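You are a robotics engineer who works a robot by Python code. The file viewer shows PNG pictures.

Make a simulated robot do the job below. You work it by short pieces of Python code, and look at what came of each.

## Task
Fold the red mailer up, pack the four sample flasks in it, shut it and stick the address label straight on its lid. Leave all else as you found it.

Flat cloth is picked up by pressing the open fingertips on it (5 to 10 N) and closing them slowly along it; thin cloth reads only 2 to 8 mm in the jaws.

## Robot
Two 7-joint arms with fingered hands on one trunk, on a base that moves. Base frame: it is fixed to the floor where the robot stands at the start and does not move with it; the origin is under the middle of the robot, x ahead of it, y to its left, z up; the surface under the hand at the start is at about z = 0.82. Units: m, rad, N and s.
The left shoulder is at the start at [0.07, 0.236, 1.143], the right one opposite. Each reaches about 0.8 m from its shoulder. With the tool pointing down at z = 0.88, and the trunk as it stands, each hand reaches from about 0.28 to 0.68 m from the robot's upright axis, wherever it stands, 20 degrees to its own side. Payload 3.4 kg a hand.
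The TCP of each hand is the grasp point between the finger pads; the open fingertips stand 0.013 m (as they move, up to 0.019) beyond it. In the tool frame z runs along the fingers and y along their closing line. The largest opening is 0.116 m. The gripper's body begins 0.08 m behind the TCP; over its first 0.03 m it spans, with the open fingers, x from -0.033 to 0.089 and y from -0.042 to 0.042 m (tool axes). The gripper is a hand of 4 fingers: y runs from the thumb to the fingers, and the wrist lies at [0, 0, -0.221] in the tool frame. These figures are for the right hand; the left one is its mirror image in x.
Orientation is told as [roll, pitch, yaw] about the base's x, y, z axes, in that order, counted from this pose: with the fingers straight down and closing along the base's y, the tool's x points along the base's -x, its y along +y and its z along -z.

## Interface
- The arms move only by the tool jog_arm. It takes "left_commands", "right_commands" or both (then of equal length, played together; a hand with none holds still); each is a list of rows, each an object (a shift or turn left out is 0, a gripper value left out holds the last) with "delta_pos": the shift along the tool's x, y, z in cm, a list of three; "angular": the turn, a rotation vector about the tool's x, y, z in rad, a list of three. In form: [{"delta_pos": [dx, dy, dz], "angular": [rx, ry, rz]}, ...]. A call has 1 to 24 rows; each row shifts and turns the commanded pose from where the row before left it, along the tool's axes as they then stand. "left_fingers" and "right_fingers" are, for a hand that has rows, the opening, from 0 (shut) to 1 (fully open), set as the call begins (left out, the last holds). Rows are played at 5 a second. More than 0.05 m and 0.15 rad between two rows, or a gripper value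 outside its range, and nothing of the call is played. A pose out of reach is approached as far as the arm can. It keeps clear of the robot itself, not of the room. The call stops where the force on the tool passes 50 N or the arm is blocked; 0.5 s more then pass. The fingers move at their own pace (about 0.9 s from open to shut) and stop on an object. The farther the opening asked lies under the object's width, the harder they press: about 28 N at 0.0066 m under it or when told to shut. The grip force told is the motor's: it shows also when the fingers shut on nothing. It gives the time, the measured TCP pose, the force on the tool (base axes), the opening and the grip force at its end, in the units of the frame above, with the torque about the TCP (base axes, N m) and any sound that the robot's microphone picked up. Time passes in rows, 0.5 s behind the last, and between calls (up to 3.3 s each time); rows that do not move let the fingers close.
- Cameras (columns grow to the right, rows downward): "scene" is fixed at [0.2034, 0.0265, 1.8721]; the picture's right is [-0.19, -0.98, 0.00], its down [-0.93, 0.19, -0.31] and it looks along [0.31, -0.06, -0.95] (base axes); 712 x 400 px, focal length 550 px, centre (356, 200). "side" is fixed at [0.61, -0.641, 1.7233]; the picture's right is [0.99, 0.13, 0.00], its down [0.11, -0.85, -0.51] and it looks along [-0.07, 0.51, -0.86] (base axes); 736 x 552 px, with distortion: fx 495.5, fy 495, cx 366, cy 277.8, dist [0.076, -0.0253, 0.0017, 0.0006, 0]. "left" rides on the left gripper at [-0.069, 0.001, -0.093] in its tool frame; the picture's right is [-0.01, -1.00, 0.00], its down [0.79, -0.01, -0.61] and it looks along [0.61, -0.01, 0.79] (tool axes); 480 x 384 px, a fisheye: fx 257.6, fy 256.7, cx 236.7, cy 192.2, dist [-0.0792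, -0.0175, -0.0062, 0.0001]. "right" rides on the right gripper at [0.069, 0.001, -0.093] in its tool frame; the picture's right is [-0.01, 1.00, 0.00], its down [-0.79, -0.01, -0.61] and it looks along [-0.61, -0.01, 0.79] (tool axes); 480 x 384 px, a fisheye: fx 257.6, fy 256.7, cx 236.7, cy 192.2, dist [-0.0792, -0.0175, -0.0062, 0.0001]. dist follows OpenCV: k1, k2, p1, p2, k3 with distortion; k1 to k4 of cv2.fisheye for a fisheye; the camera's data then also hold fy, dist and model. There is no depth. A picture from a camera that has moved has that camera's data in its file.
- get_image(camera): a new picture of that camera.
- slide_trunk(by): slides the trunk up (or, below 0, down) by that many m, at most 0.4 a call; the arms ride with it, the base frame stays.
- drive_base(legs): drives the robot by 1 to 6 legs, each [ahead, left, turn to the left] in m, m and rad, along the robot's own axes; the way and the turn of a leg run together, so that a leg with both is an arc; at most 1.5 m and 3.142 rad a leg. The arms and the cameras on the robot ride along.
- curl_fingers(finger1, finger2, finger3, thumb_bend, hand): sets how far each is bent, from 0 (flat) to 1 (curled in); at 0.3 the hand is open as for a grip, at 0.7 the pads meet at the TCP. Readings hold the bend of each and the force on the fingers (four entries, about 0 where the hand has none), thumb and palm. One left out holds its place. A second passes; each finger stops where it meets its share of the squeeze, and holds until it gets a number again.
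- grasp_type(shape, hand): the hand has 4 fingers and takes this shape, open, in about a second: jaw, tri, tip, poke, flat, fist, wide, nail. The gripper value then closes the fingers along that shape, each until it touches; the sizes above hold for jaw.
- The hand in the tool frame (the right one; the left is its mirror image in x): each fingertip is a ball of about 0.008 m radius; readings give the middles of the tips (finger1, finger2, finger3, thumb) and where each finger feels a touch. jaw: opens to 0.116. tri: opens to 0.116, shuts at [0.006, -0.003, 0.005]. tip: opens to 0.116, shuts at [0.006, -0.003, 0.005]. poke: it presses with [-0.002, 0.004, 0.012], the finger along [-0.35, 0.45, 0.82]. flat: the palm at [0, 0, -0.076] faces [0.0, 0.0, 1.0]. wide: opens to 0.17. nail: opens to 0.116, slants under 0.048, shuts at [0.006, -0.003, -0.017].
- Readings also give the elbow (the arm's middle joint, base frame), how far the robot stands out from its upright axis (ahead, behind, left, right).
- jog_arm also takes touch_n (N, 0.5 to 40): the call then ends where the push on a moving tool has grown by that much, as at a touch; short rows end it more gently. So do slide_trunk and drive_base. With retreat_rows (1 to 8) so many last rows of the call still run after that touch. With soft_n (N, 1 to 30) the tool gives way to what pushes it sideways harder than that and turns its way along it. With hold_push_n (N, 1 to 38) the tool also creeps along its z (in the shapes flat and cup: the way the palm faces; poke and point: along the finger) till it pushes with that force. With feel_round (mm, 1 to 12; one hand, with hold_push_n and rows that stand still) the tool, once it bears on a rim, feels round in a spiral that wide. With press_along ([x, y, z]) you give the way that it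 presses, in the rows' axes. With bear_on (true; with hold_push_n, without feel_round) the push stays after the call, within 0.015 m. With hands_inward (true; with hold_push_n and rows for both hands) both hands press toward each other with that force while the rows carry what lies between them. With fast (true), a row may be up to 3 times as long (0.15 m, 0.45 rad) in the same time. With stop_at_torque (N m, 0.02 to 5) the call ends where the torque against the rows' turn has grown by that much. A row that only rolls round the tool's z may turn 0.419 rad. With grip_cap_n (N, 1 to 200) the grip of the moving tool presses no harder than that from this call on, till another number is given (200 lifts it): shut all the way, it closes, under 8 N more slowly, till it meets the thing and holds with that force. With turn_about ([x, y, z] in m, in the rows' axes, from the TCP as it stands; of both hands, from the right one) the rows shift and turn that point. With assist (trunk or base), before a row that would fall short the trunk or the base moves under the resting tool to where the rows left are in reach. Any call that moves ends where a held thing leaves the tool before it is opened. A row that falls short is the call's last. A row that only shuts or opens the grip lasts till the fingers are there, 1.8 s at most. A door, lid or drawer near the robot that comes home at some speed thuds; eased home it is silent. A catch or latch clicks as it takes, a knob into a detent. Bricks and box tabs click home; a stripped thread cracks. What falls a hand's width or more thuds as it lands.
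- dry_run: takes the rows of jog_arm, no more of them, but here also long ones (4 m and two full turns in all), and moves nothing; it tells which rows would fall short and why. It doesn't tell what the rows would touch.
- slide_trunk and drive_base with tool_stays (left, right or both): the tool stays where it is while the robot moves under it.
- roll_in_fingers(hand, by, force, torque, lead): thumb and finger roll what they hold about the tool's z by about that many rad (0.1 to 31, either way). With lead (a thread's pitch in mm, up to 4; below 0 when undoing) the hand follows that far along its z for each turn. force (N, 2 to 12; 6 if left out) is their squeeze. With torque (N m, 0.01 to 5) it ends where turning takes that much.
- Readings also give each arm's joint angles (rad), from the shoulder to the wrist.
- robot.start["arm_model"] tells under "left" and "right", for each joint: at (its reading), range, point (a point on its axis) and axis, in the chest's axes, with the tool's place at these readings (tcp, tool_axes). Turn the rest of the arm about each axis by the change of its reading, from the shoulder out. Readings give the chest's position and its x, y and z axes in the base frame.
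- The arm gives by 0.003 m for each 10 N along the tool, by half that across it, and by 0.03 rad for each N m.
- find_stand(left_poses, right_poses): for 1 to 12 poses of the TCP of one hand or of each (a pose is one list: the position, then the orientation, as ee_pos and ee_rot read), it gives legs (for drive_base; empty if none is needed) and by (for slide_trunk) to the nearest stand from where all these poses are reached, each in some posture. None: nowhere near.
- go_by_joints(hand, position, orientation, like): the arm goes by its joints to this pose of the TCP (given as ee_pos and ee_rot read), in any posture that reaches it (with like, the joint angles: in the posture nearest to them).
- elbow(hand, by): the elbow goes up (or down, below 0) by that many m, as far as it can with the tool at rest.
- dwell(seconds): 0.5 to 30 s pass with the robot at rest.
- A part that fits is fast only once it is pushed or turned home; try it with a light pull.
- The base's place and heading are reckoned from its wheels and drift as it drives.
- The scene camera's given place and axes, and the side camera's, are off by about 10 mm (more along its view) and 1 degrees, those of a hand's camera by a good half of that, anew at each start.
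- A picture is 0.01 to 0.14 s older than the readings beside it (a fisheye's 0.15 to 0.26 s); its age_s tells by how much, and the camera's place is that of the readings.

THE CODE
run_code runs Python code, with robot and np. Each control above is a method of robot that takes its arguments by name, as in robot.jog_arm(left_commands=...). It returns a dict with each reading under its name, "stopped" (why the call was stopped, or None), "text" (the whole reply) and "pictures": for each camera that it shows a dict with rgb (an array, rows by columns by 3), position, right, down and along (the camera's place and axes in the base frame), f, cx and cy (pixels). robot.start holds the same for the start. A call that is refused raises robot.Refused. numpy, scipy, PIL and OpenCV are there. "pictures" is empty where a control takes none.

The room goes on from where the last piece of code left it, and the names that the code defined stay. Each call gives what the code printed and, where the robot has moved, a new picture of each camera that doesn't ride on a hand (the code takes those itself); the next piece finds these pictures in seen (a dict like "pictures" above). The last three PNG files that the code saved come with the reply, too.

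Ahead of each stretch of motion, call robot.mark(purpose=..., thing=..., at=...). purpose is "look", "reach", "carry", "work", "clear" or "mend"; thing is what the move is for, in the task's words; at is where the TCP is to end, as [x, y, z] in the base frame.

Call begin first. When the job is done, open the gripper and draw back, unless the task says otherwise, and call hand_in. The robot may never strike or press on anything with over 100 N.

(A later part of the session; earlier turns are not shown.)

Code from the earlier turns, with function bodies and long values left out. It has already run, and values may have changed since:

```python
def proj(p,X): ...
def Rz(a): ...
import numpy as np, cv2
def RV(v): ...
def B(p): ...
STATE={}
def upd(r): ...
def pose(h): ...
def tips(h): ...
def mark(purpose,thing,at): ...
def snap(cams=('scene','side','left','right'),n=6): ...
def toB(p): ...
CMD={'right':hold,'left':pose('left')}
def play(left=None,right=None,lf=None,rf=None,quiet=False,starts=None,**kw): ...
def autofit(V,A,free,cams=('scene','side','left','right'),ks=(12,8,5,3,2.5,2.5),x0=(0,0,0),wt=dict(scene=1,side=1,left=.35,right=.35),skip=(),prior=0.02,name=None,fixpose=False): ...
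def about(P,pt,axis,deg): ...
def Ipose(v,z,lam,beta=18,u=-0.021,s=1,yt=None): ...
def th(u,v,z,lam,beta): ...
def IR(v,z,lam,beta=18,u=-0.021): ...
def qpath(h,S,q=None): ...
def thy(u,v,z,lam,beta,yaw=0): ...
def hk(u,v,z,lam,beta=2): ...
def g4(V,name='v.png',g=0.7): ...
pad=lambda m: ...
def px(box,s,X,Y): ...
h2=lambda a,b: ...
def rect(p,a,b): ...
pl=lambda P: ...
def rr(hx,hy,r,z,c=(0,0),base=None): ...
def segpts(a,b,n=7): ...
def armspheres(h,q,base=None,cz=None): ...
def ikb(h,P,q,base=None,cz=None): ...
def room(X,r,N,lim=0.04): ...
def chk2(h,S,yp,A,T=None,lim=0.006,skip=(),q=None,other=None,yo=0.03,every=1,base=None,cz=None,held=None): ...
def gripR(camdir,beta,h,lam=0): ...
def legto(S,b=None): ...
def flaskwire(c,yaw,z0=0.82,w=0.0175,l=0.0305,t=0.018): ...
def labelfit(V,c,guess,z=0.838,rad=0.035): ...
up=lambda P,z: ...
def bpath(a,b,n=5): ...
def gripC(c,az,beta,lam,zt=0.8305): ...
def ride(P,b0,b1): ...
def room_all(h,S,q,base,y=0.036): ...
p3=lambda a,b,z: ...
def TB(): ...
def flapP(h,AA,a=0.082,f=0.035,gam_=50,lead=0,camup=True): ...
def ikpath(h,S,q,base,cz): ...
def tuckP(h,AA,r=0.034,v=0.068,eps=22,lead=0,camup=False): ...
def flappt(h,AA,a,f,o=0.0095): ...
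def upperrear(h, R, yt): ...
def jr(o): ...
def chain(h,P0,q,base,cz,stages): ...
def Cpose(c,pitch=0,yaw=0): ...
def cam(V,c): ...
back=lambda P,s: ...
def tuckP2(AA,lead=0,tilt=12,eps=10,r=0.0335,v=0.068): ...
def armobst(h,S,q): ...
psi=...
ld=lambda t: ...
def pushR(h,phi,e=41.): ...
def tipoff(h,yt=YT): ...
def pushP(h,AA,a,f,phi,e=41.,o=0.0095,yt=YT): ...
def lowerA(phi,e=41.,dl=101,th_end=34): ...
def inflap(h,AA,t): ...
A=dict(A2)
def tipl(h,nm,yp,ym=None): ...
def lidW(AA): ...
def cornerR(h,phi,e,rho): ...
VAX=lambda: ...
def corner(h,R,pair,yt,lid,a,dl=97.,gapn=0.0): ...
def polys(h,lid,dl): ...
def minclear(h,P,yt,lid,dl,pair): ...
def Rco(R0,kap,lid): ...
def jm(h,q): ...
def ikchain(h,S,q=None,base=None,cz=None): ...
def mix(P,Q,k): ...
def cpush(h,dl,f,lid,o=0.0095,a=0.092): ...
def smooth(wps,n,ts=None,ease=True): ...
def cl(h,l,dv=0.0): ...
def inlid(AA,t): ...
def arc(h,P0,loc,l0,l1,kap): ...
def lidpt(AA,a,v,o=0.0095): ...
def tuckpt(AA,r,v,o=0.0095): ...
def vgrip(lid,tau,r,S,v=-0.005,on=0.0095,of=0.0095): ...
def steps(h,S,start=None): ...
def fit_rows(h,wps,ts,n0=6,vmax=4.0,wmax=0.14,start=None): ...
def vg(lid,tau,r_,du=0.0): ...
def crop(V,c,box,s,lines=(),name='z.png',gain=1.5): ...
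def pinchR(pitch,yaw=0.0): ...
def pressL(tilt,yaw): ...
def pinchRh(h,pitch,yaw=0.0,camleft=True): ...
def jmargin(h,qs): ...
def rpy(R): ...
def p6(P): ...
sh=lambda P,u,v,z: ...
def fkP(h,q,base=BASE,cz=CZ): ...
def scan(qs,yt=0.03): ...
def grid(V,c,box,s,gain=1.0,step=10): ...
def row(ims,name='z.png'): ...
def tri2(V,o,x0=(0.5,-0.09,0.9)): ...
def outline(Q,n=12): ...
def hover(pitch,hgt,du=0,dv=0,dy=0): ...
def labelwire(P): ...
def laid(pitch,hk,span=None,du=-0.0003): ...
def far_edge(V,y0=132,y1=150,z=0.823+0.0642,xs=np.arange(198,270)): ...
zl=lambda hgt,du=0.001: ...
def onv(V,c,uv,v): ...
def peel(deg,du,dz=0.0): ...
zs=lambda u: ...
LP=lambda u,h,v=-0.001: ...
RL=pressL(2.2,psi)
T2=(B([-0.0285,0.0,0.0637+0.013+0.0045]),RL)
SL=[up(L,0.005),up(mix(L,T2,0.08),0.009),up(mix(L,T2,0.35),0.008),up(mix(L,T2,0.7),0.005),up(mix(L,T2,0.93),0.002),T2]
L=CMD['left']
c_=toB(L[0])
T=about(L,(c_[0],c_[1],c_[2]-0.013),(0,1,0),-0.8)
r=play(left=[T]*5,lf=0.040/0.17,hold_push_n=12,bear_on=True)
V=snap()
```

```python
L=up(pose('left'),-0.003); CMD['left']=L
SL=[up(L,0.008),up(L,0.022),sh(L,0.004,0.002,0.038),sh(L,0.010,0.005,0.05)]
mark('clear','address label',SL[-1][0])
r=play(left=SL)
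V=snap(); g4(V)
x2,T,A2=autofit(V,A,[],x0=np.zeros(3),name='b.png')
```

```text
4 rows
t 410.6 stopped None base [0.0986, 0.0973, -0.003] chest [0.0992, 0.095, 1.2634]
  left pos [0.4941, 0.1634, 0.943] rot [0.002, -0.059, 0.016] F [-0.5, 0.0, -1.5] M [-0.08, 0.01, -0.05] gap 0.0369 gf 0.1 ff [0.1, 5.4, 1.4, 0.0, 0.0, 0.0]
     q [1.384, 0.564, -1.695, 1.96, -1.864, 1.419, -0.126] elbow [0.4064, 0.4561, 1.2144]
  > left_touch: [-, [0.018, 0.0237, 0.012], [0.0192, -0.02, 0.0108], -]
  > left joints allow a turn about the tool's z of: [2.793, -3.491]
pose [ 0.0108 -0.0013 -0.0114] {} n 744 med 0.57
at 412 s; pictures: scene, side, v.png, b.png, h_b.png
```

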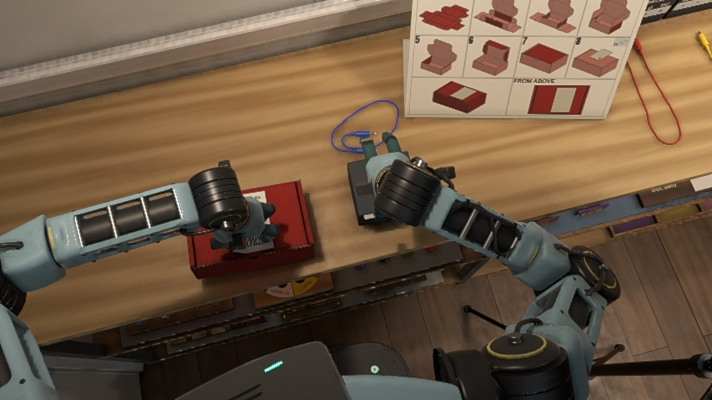

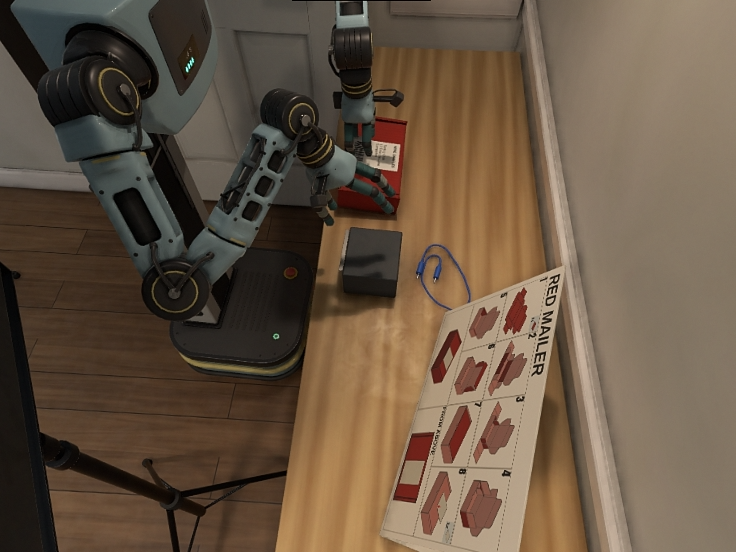

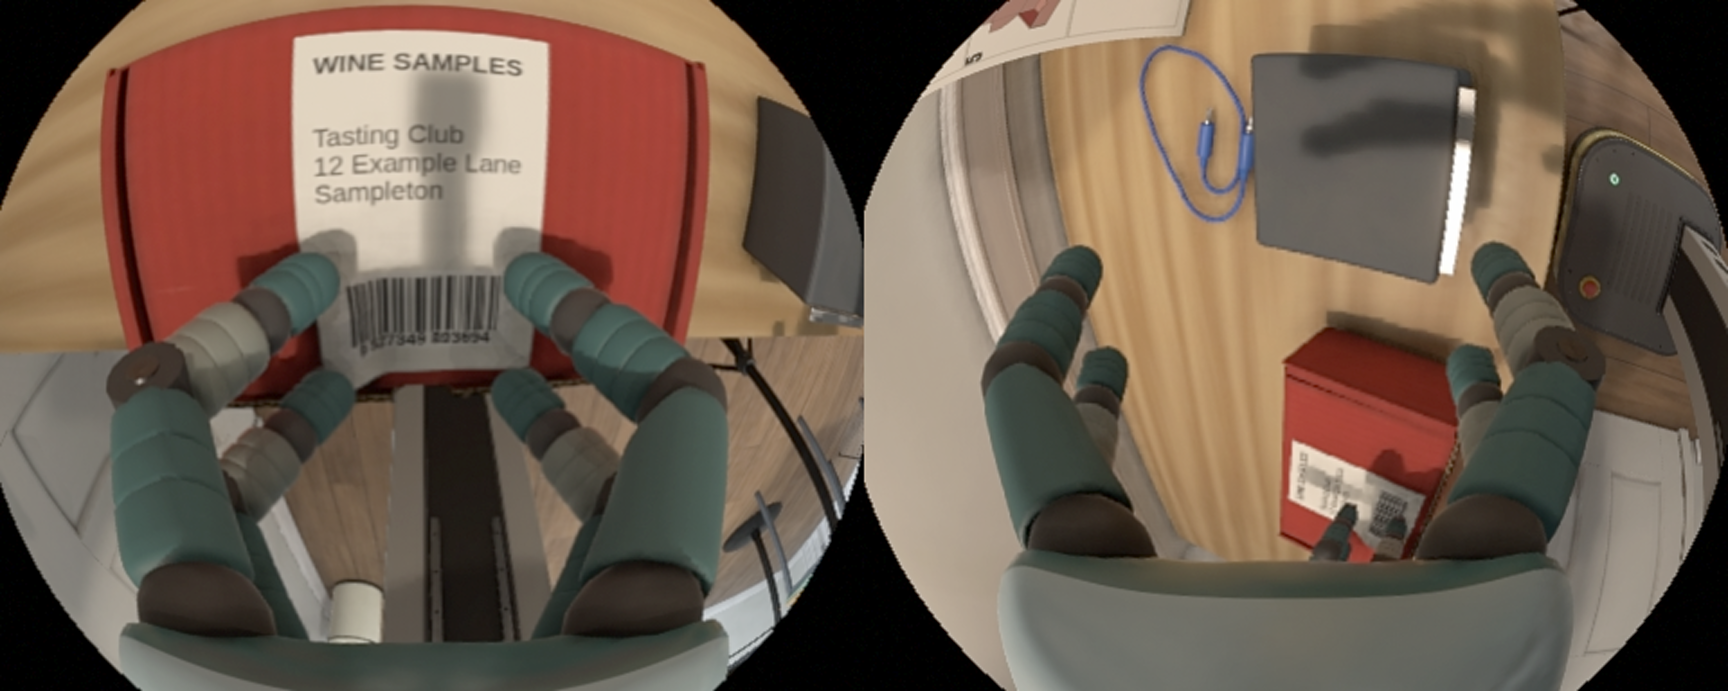

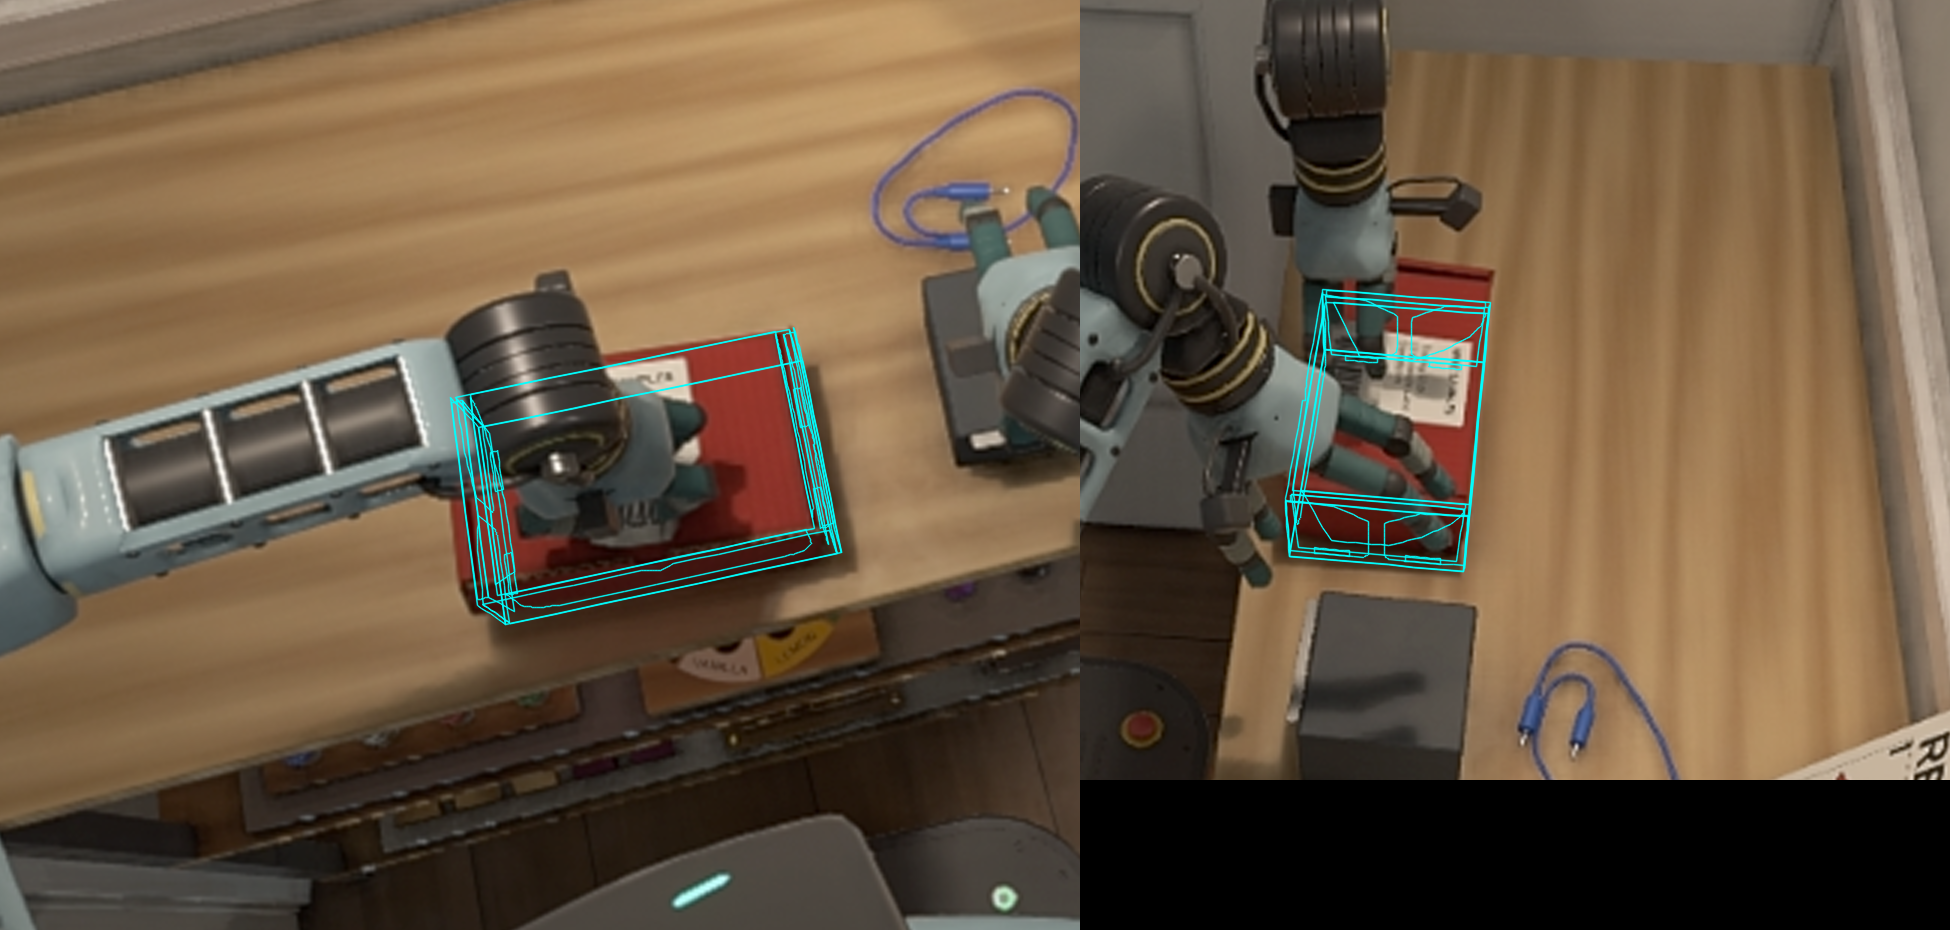

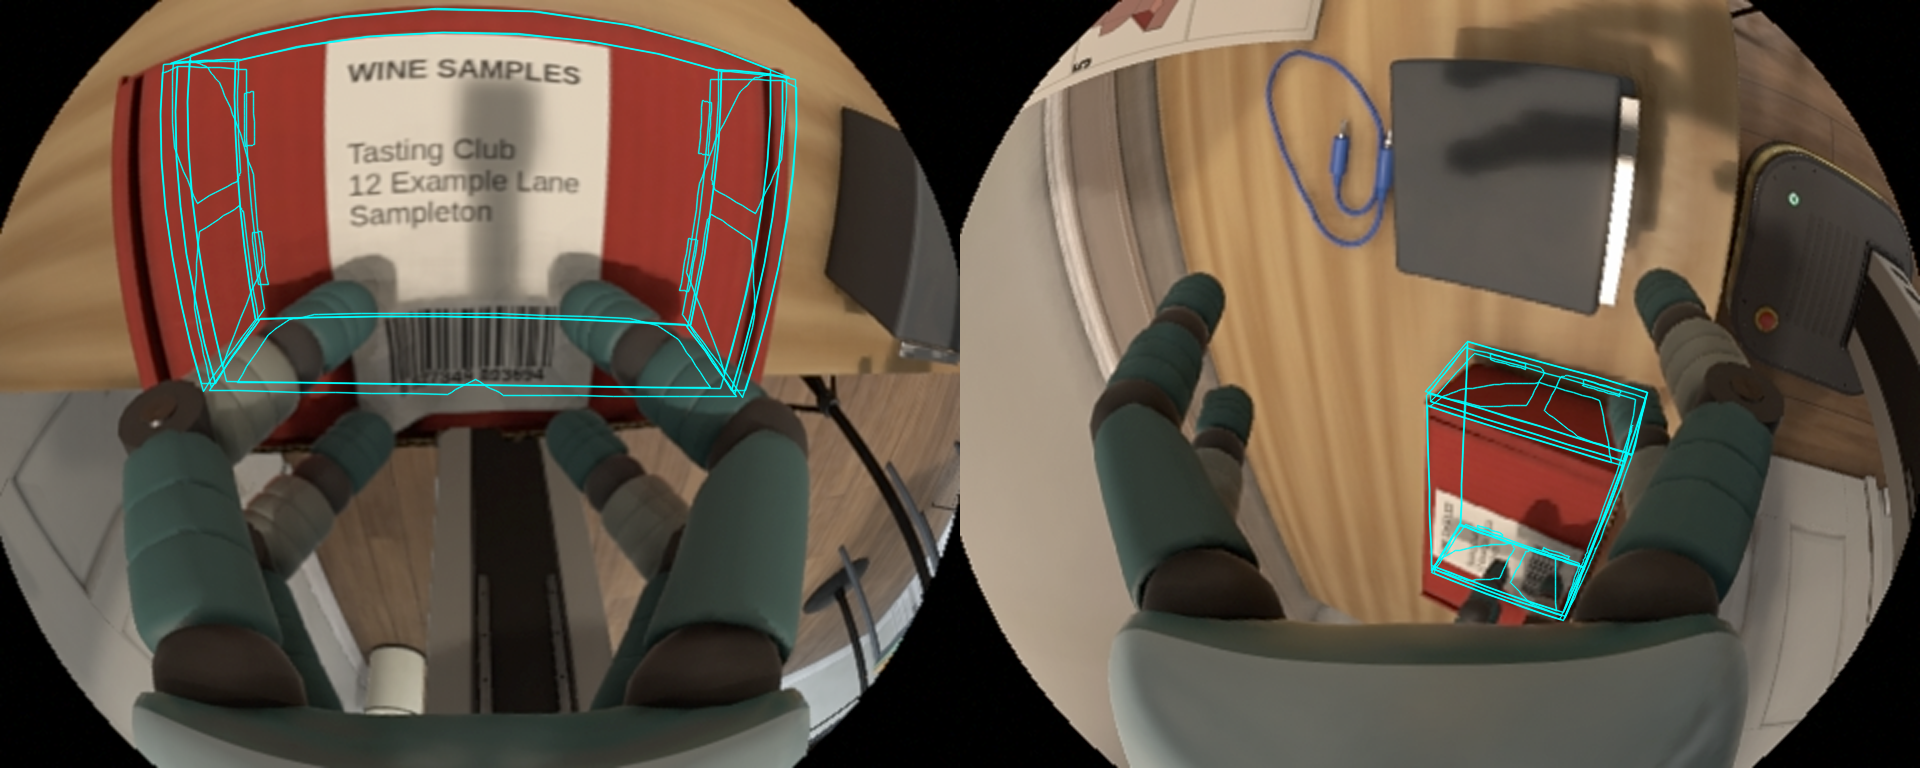

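```python
print(STATE['left_fingertips'],STATE['left_bend']); print((np.array([toB(t) for t in tips('left')])*1000).round(1))
row([grid(V,'left',(140,120,330,250),6,1.8),grid(V,'right',(225,170,345,320),6,1.6)],'a.png')
row([grid(V,'scene',(175,165,330,290),6,1.5),grid(V,'side',(320,105,420,225),7,1.5)],'b.png')
```

```text
[[-0.0185, 0.0262, 0.0042], [0.0188, 0.0229, 0.0039], [0.0186, -0.0198, 0.0032], [-0.019, -0.0283, 0.0058]] [0.57, 0.61, 0.63, 0.56]
[[ -0.5  31.3 117. ]
 [-37.8  28.1 115. ]
 [-37.7 -14.6 115.7]
 [  0.  -23.2 115.3]]
at 412 s; pictures: a.png, b.png
```

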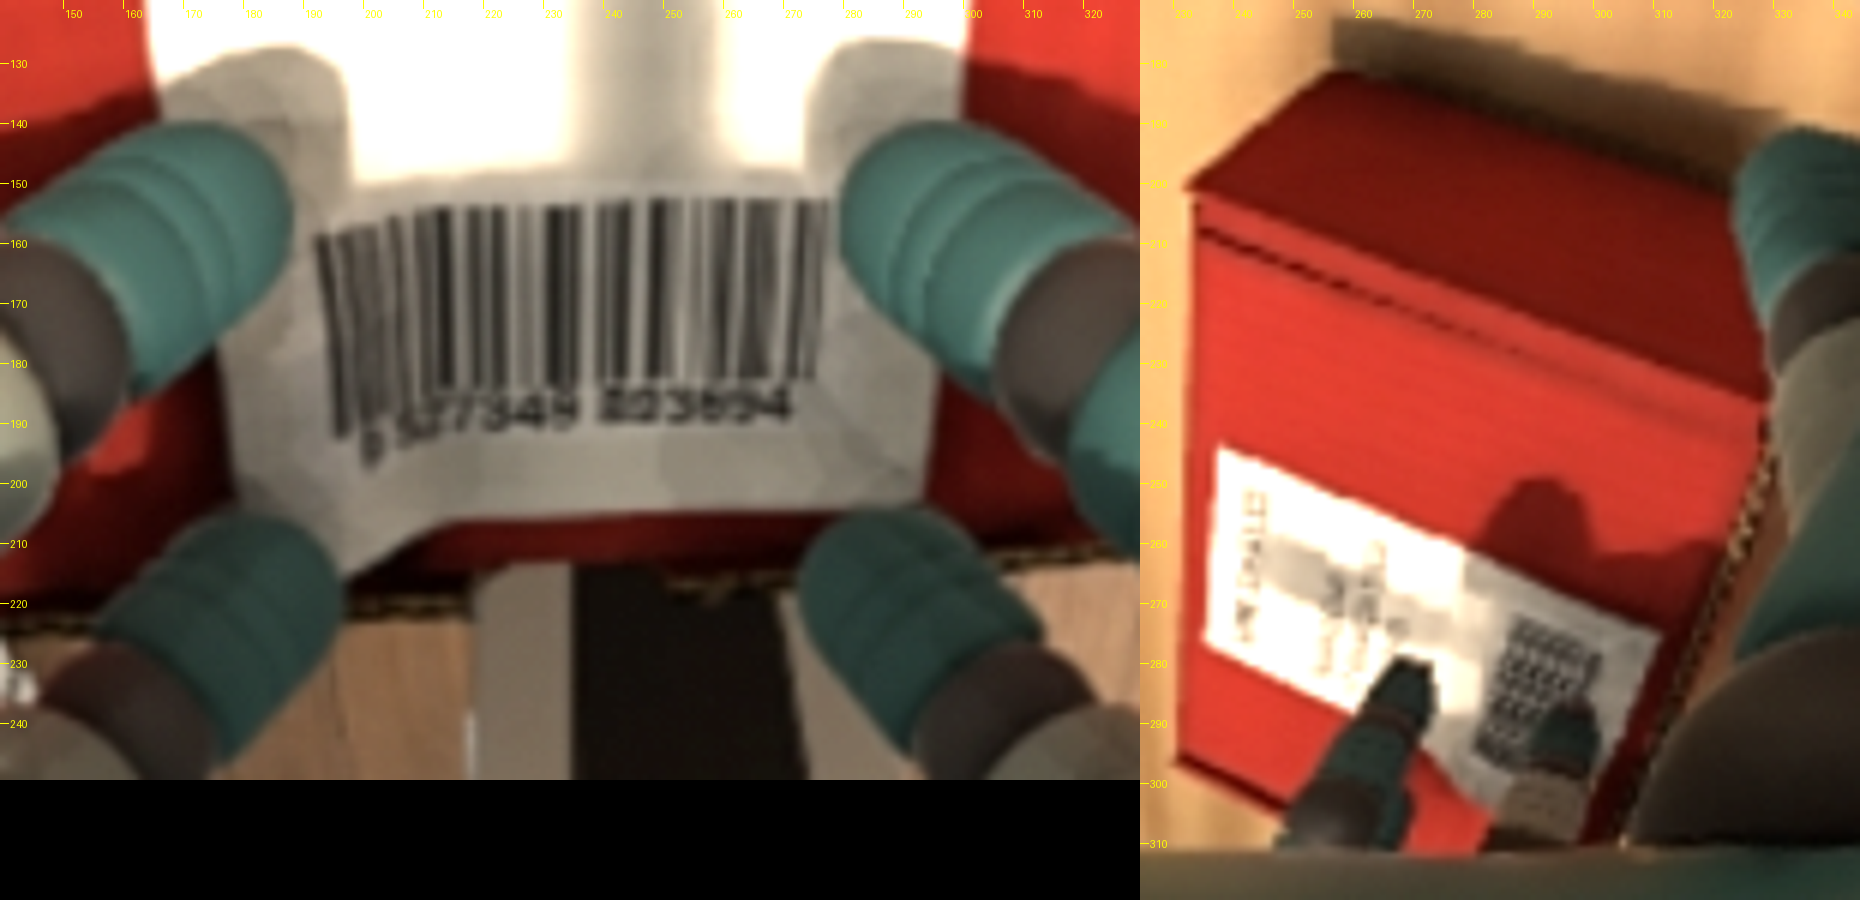

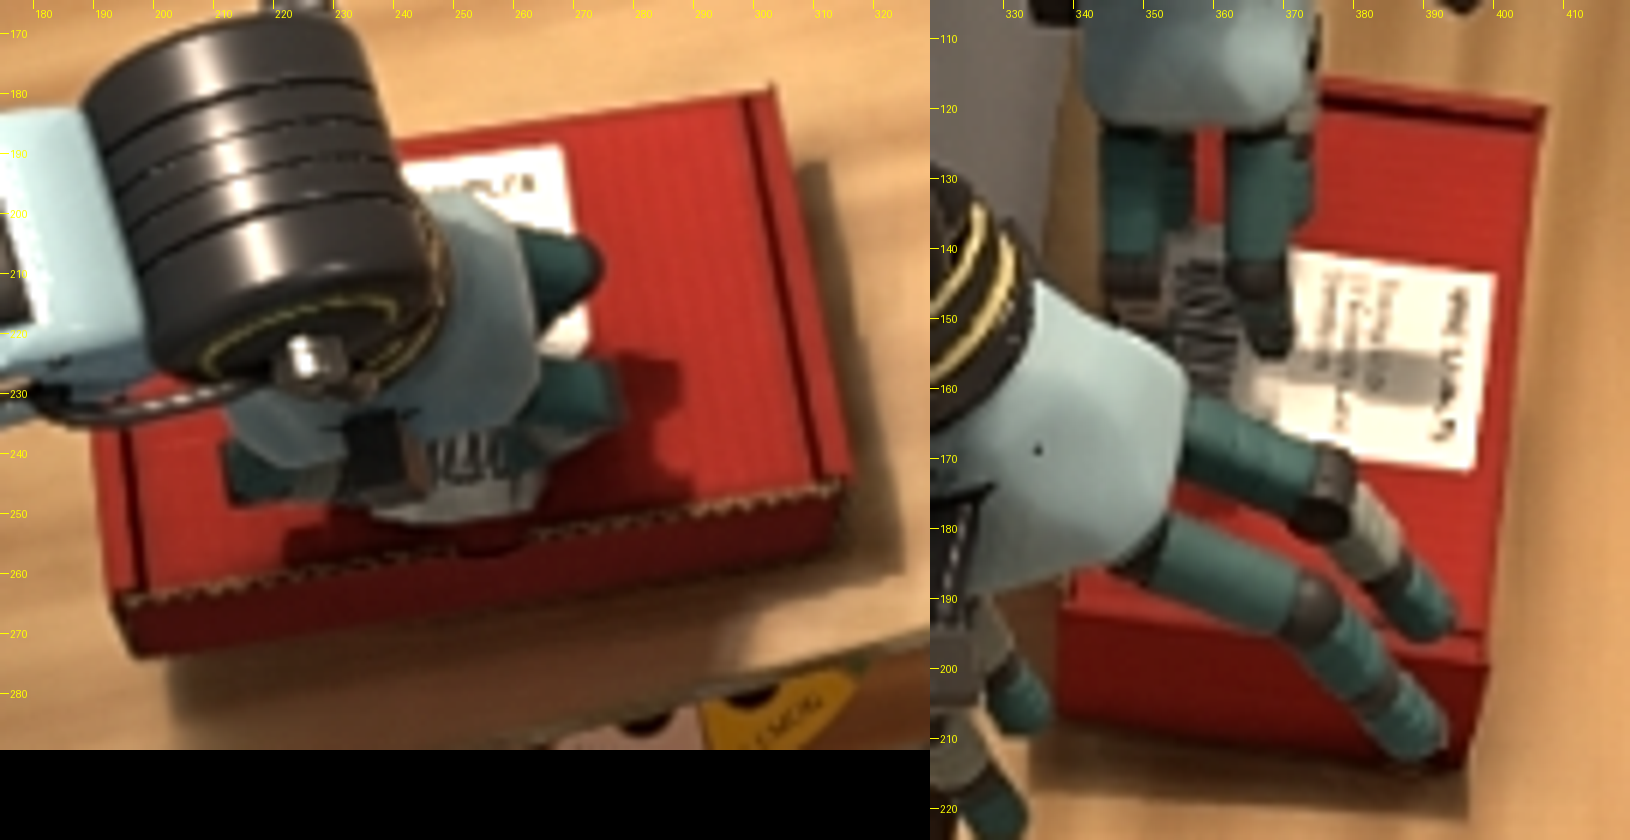

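```python
from scipy.optimize import least_squares
H_=0.066
PT={'BRt':(0.0685,-0.1105,H_),'FRt':(-0.0685,-0.1105,H_),'FLt':(-0.0685,0.1105,H_),'BLt':(0.0685,0.1105,H_),'FLb':(-0.0685,0.1105,0),'FRb':(-0.0685,-0.1105,0),'BRb':(0.0685,-0.1105,0),'lfR':(0.0566,-0.0386,0.0662),'lfL':(0.0566,0.0373,0.0662)}
obs=[('scene','BRt',(303,179)),('scene','FRt',(316,244)),('scene','FLt',(191.5,264)),('scene','FLb',(195.5,274)),('scene','FRb',(313,256)),('scene','lfR',(268,189)),
('side','BLt',(407.5,119.5)),('side','BRt',(399,199)),('side','BRb',(395.5,214)),('side','FRt',(338,191)),('side','lfL',(400,143.5)),('side','lfR',(397,171.5)),
('right','BRb',(256,181)),('right','BRt',(232,200.5)),('right','BLt',(230.5,297)),('right','lfR',(237.5,243.5)),('right','lfL',(235.5,276)),
('left','lfL',(163.5,21)),('left','lfR',(305,24)),('left','BLt',(60,38)),('left','BRt',(391,35))]
def W(p,X): return B(p[:3])+Rz(psi)@RV(np.array(p[3:6]))@np.array(X)
def res(p): return np.concatenate([(np.ravel(proj(cam(V,c),W(p,PT[n])))[:2]-uv)*(1 if c in('scene','side') else 0.6) for c,n,uv in obs])
s=least_squares(res,np.zeros(6),loss='soft_l1'); p6=s.x
print((p6[:3]*1000).round(1),np.degrees(p6[3:]).round(1),np.abs(res(p6)).mean())
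for n in ('BRb','FRb','FLb'): print(n,(toB(W(p6,PT[n]))*1000).round(1))
print('BLb',(toB(W(p6,(0.0685,0.1105,0)))*1000).round(1))
inv=lambda Xw:((RV(p6[3:]).T@Rz(psi).T@(Xw-B(p6[:3])))*1000).round(1)
for t in tips('left'): print('tip in box',inv(t))
def tri(o):
    f=lambda X:np.concatenate([np.ravel(proj(cam(V,c),X))[:2]-uv for c,uv in o]); s=least_squares(f,B([0,0,0.1])); return s.x,np.abs(s.fun).max().round(1)
for nm,o in [('nearR',[('left',(293,204)),('right',(311.5,275)),('scene',(263,249.5))])]:
    X,e=tri(o); print(nm,inv(X),e)
```

```text
[ 3.4 10.3 19.7] [ 7.3  6.3 -0.2] 1.0878072529630973
BRb [ 70.4 -99.1  -1.8]
FRb [-65.8 -99.5  13.3]
FLb [-63.5 119.7  41.2]
BLb [ 72.7 120.1  26.2]
tip in box [-14.6  33.1  92.8]
tip in box [-51.4  29.2  87.2]
tip in box [-51.5 -13.   93.3]
tip in box [-14.  -21.2  98.1]
nearR [-57.2 -35.5  64.9] 10.5
at 412 s; pictures: none, as the robot has not moved
```

```python
r=upd(robot.dwell(seconds=0.5)); print({k:r[k] for k in ('t','left_ee_pos','left_wrist_force','left_mean force','left_moment','left_finger forces','left_fingertips','left_bend') if k in r}, r.get('left_touch'), r.get('heard'))
V0=V; V=snap(); g4(V)
row([grid(V,'left',(140,120,330,250),6,1.8),grid(V,'right',(225,170,345,320),6,1.6)],'a.png')
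```

```text
{'t': 412.1, 'left_ee_pos': [0.4943, 0.1636, 0.9429], 'left_wrist_force': [0.2, 0.2, -1.5], 'left_mean force': [-0.61, -0.4, -1.57], 'left_moment': [-0.05, -0.04, 0.02], 'left_finger forces': [0.1, 3.4, 0.0, 0.1, 0.0, 0.1], 'left_fingertips': [[-0.019, 0.0271, 0.0034], [0.019, 0.0289, 0.0049], [0.0189, -0.0281, 0.005], [-0.019, -0.0283, 0.0058]], 'left_bend': [0.57, 0.55, 0.56, 0.56]} [None, [0.0162, 0.0321, 0.0133], None, None] None
at 412 s; pictures: scene, side, v.png, a.png
```

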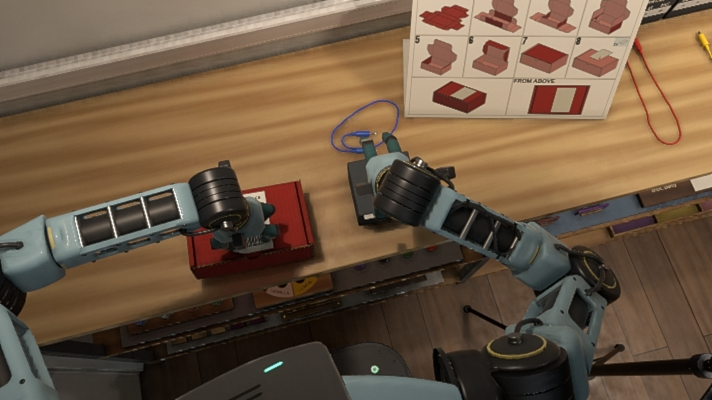

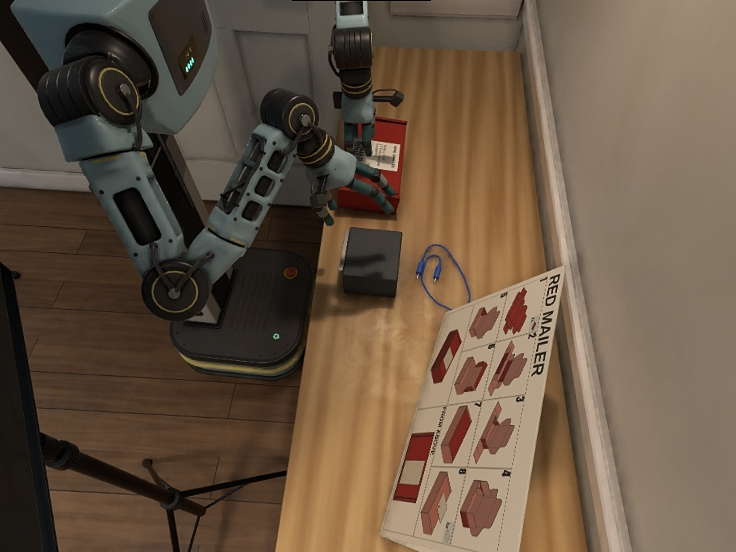

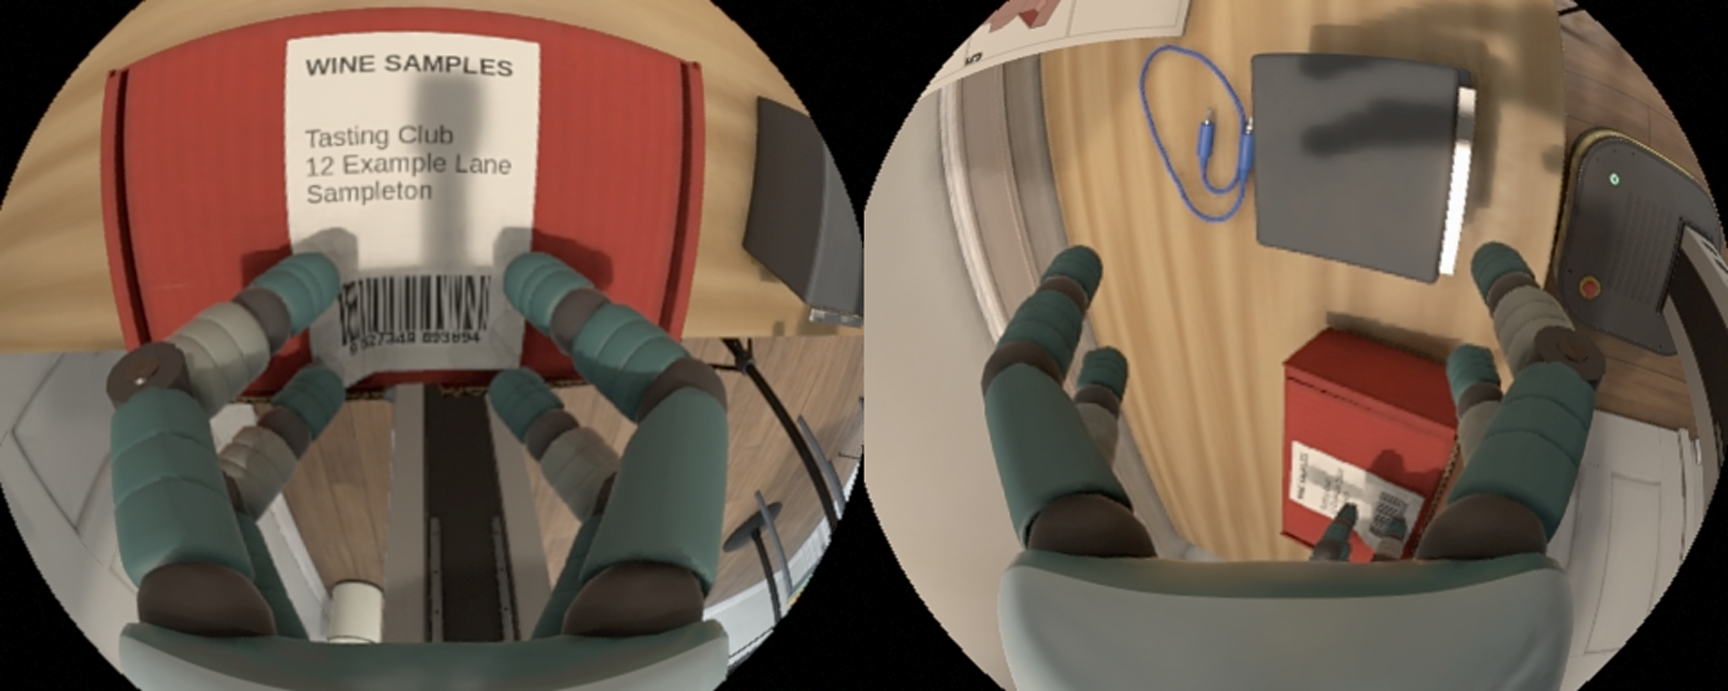

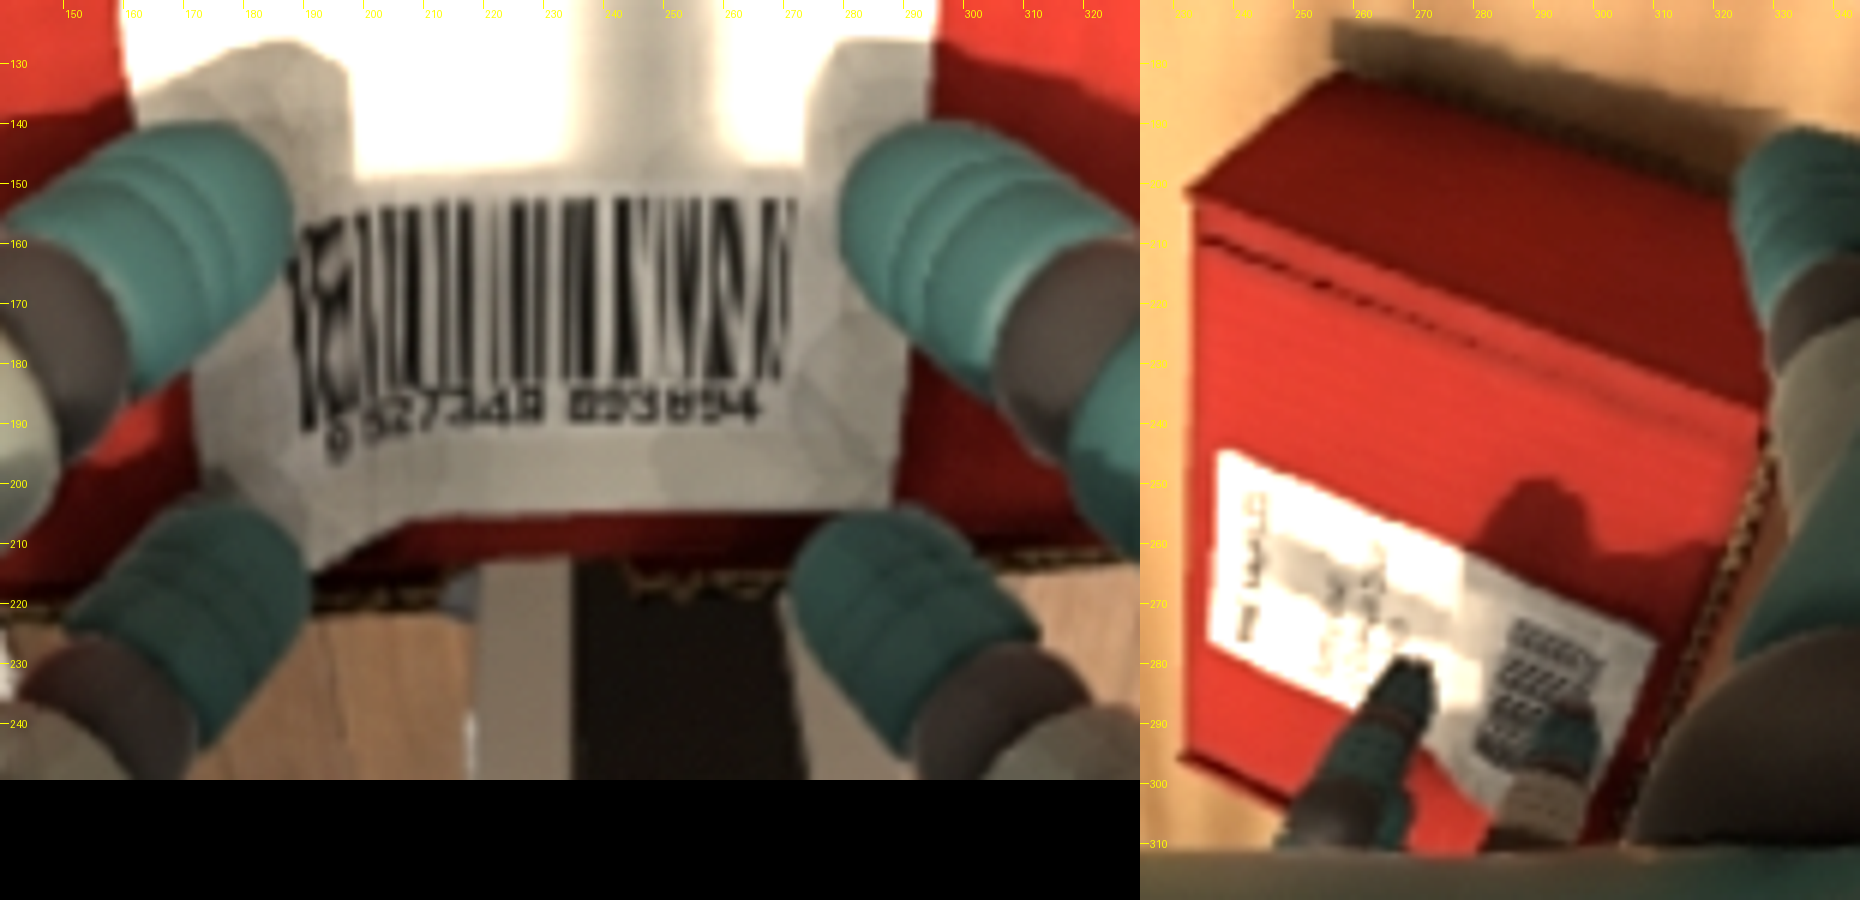

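```python
CMD['left']=pose('left'); L=CMD['left']
SL=[sh(L,-0.004*k,0.006*k,-0.031*k) for k in (0.12,0.32,0.54,0.72,0.85,0.94,1.0)]
mark('mend','red mailer',SL[-1][0])
r=play(left=SL)
print(STATE['left_fingertips']); print((np.array([toB(t) for t in tips('left')])*1000).round(1))
V=snap(); g4(V)
x2,T,A2=autofit(V,A,[],x0=np.array([0.007,0.008,0.0]),name='b.png')
```

```text
7 rows
t 413.8 stopped None base [0.0986, 0.0973, -0.003] chest [0.0991, 0.0949, 1.2634]
  left pos [0.4912, 0.1696, 0.9123] rot [0.003, -0.059, 0.016] F [0.1, -0.4, -0.2] M [0.0, -0.02, -0.03] gap 0.0402 gf 0.1 ff [0.1, 0.0, 0.0, 0.0, 0.0, 0.0]
     q [1.335, 0.572, -1.737, 1.944, -1.93, 1.37, -0.127] elbow [0.4016, 0.4542, 1.1986]
  > left joints allow a turn about the tool's z of: [2.967, -3.665]
[[-0.019, 0.0271, 0.0034], [0.0191, 0.0275, 0.0054], [0.0189, -0.0281, 0.005], [-0.019, -0.0283, 0.0058]]
[[ -2.9  38.5  87.1]
 [-40.8  38.9  82.9]
 [-40.7 -16.7  83.1]
 [ -2.8 -16.9  84.5]]
pose [0.0056 0.0067 0.028 ] {} n 1116 med 0.64
at 414 s; pictures: scene, side, v.png, b.png, h_b.png
```

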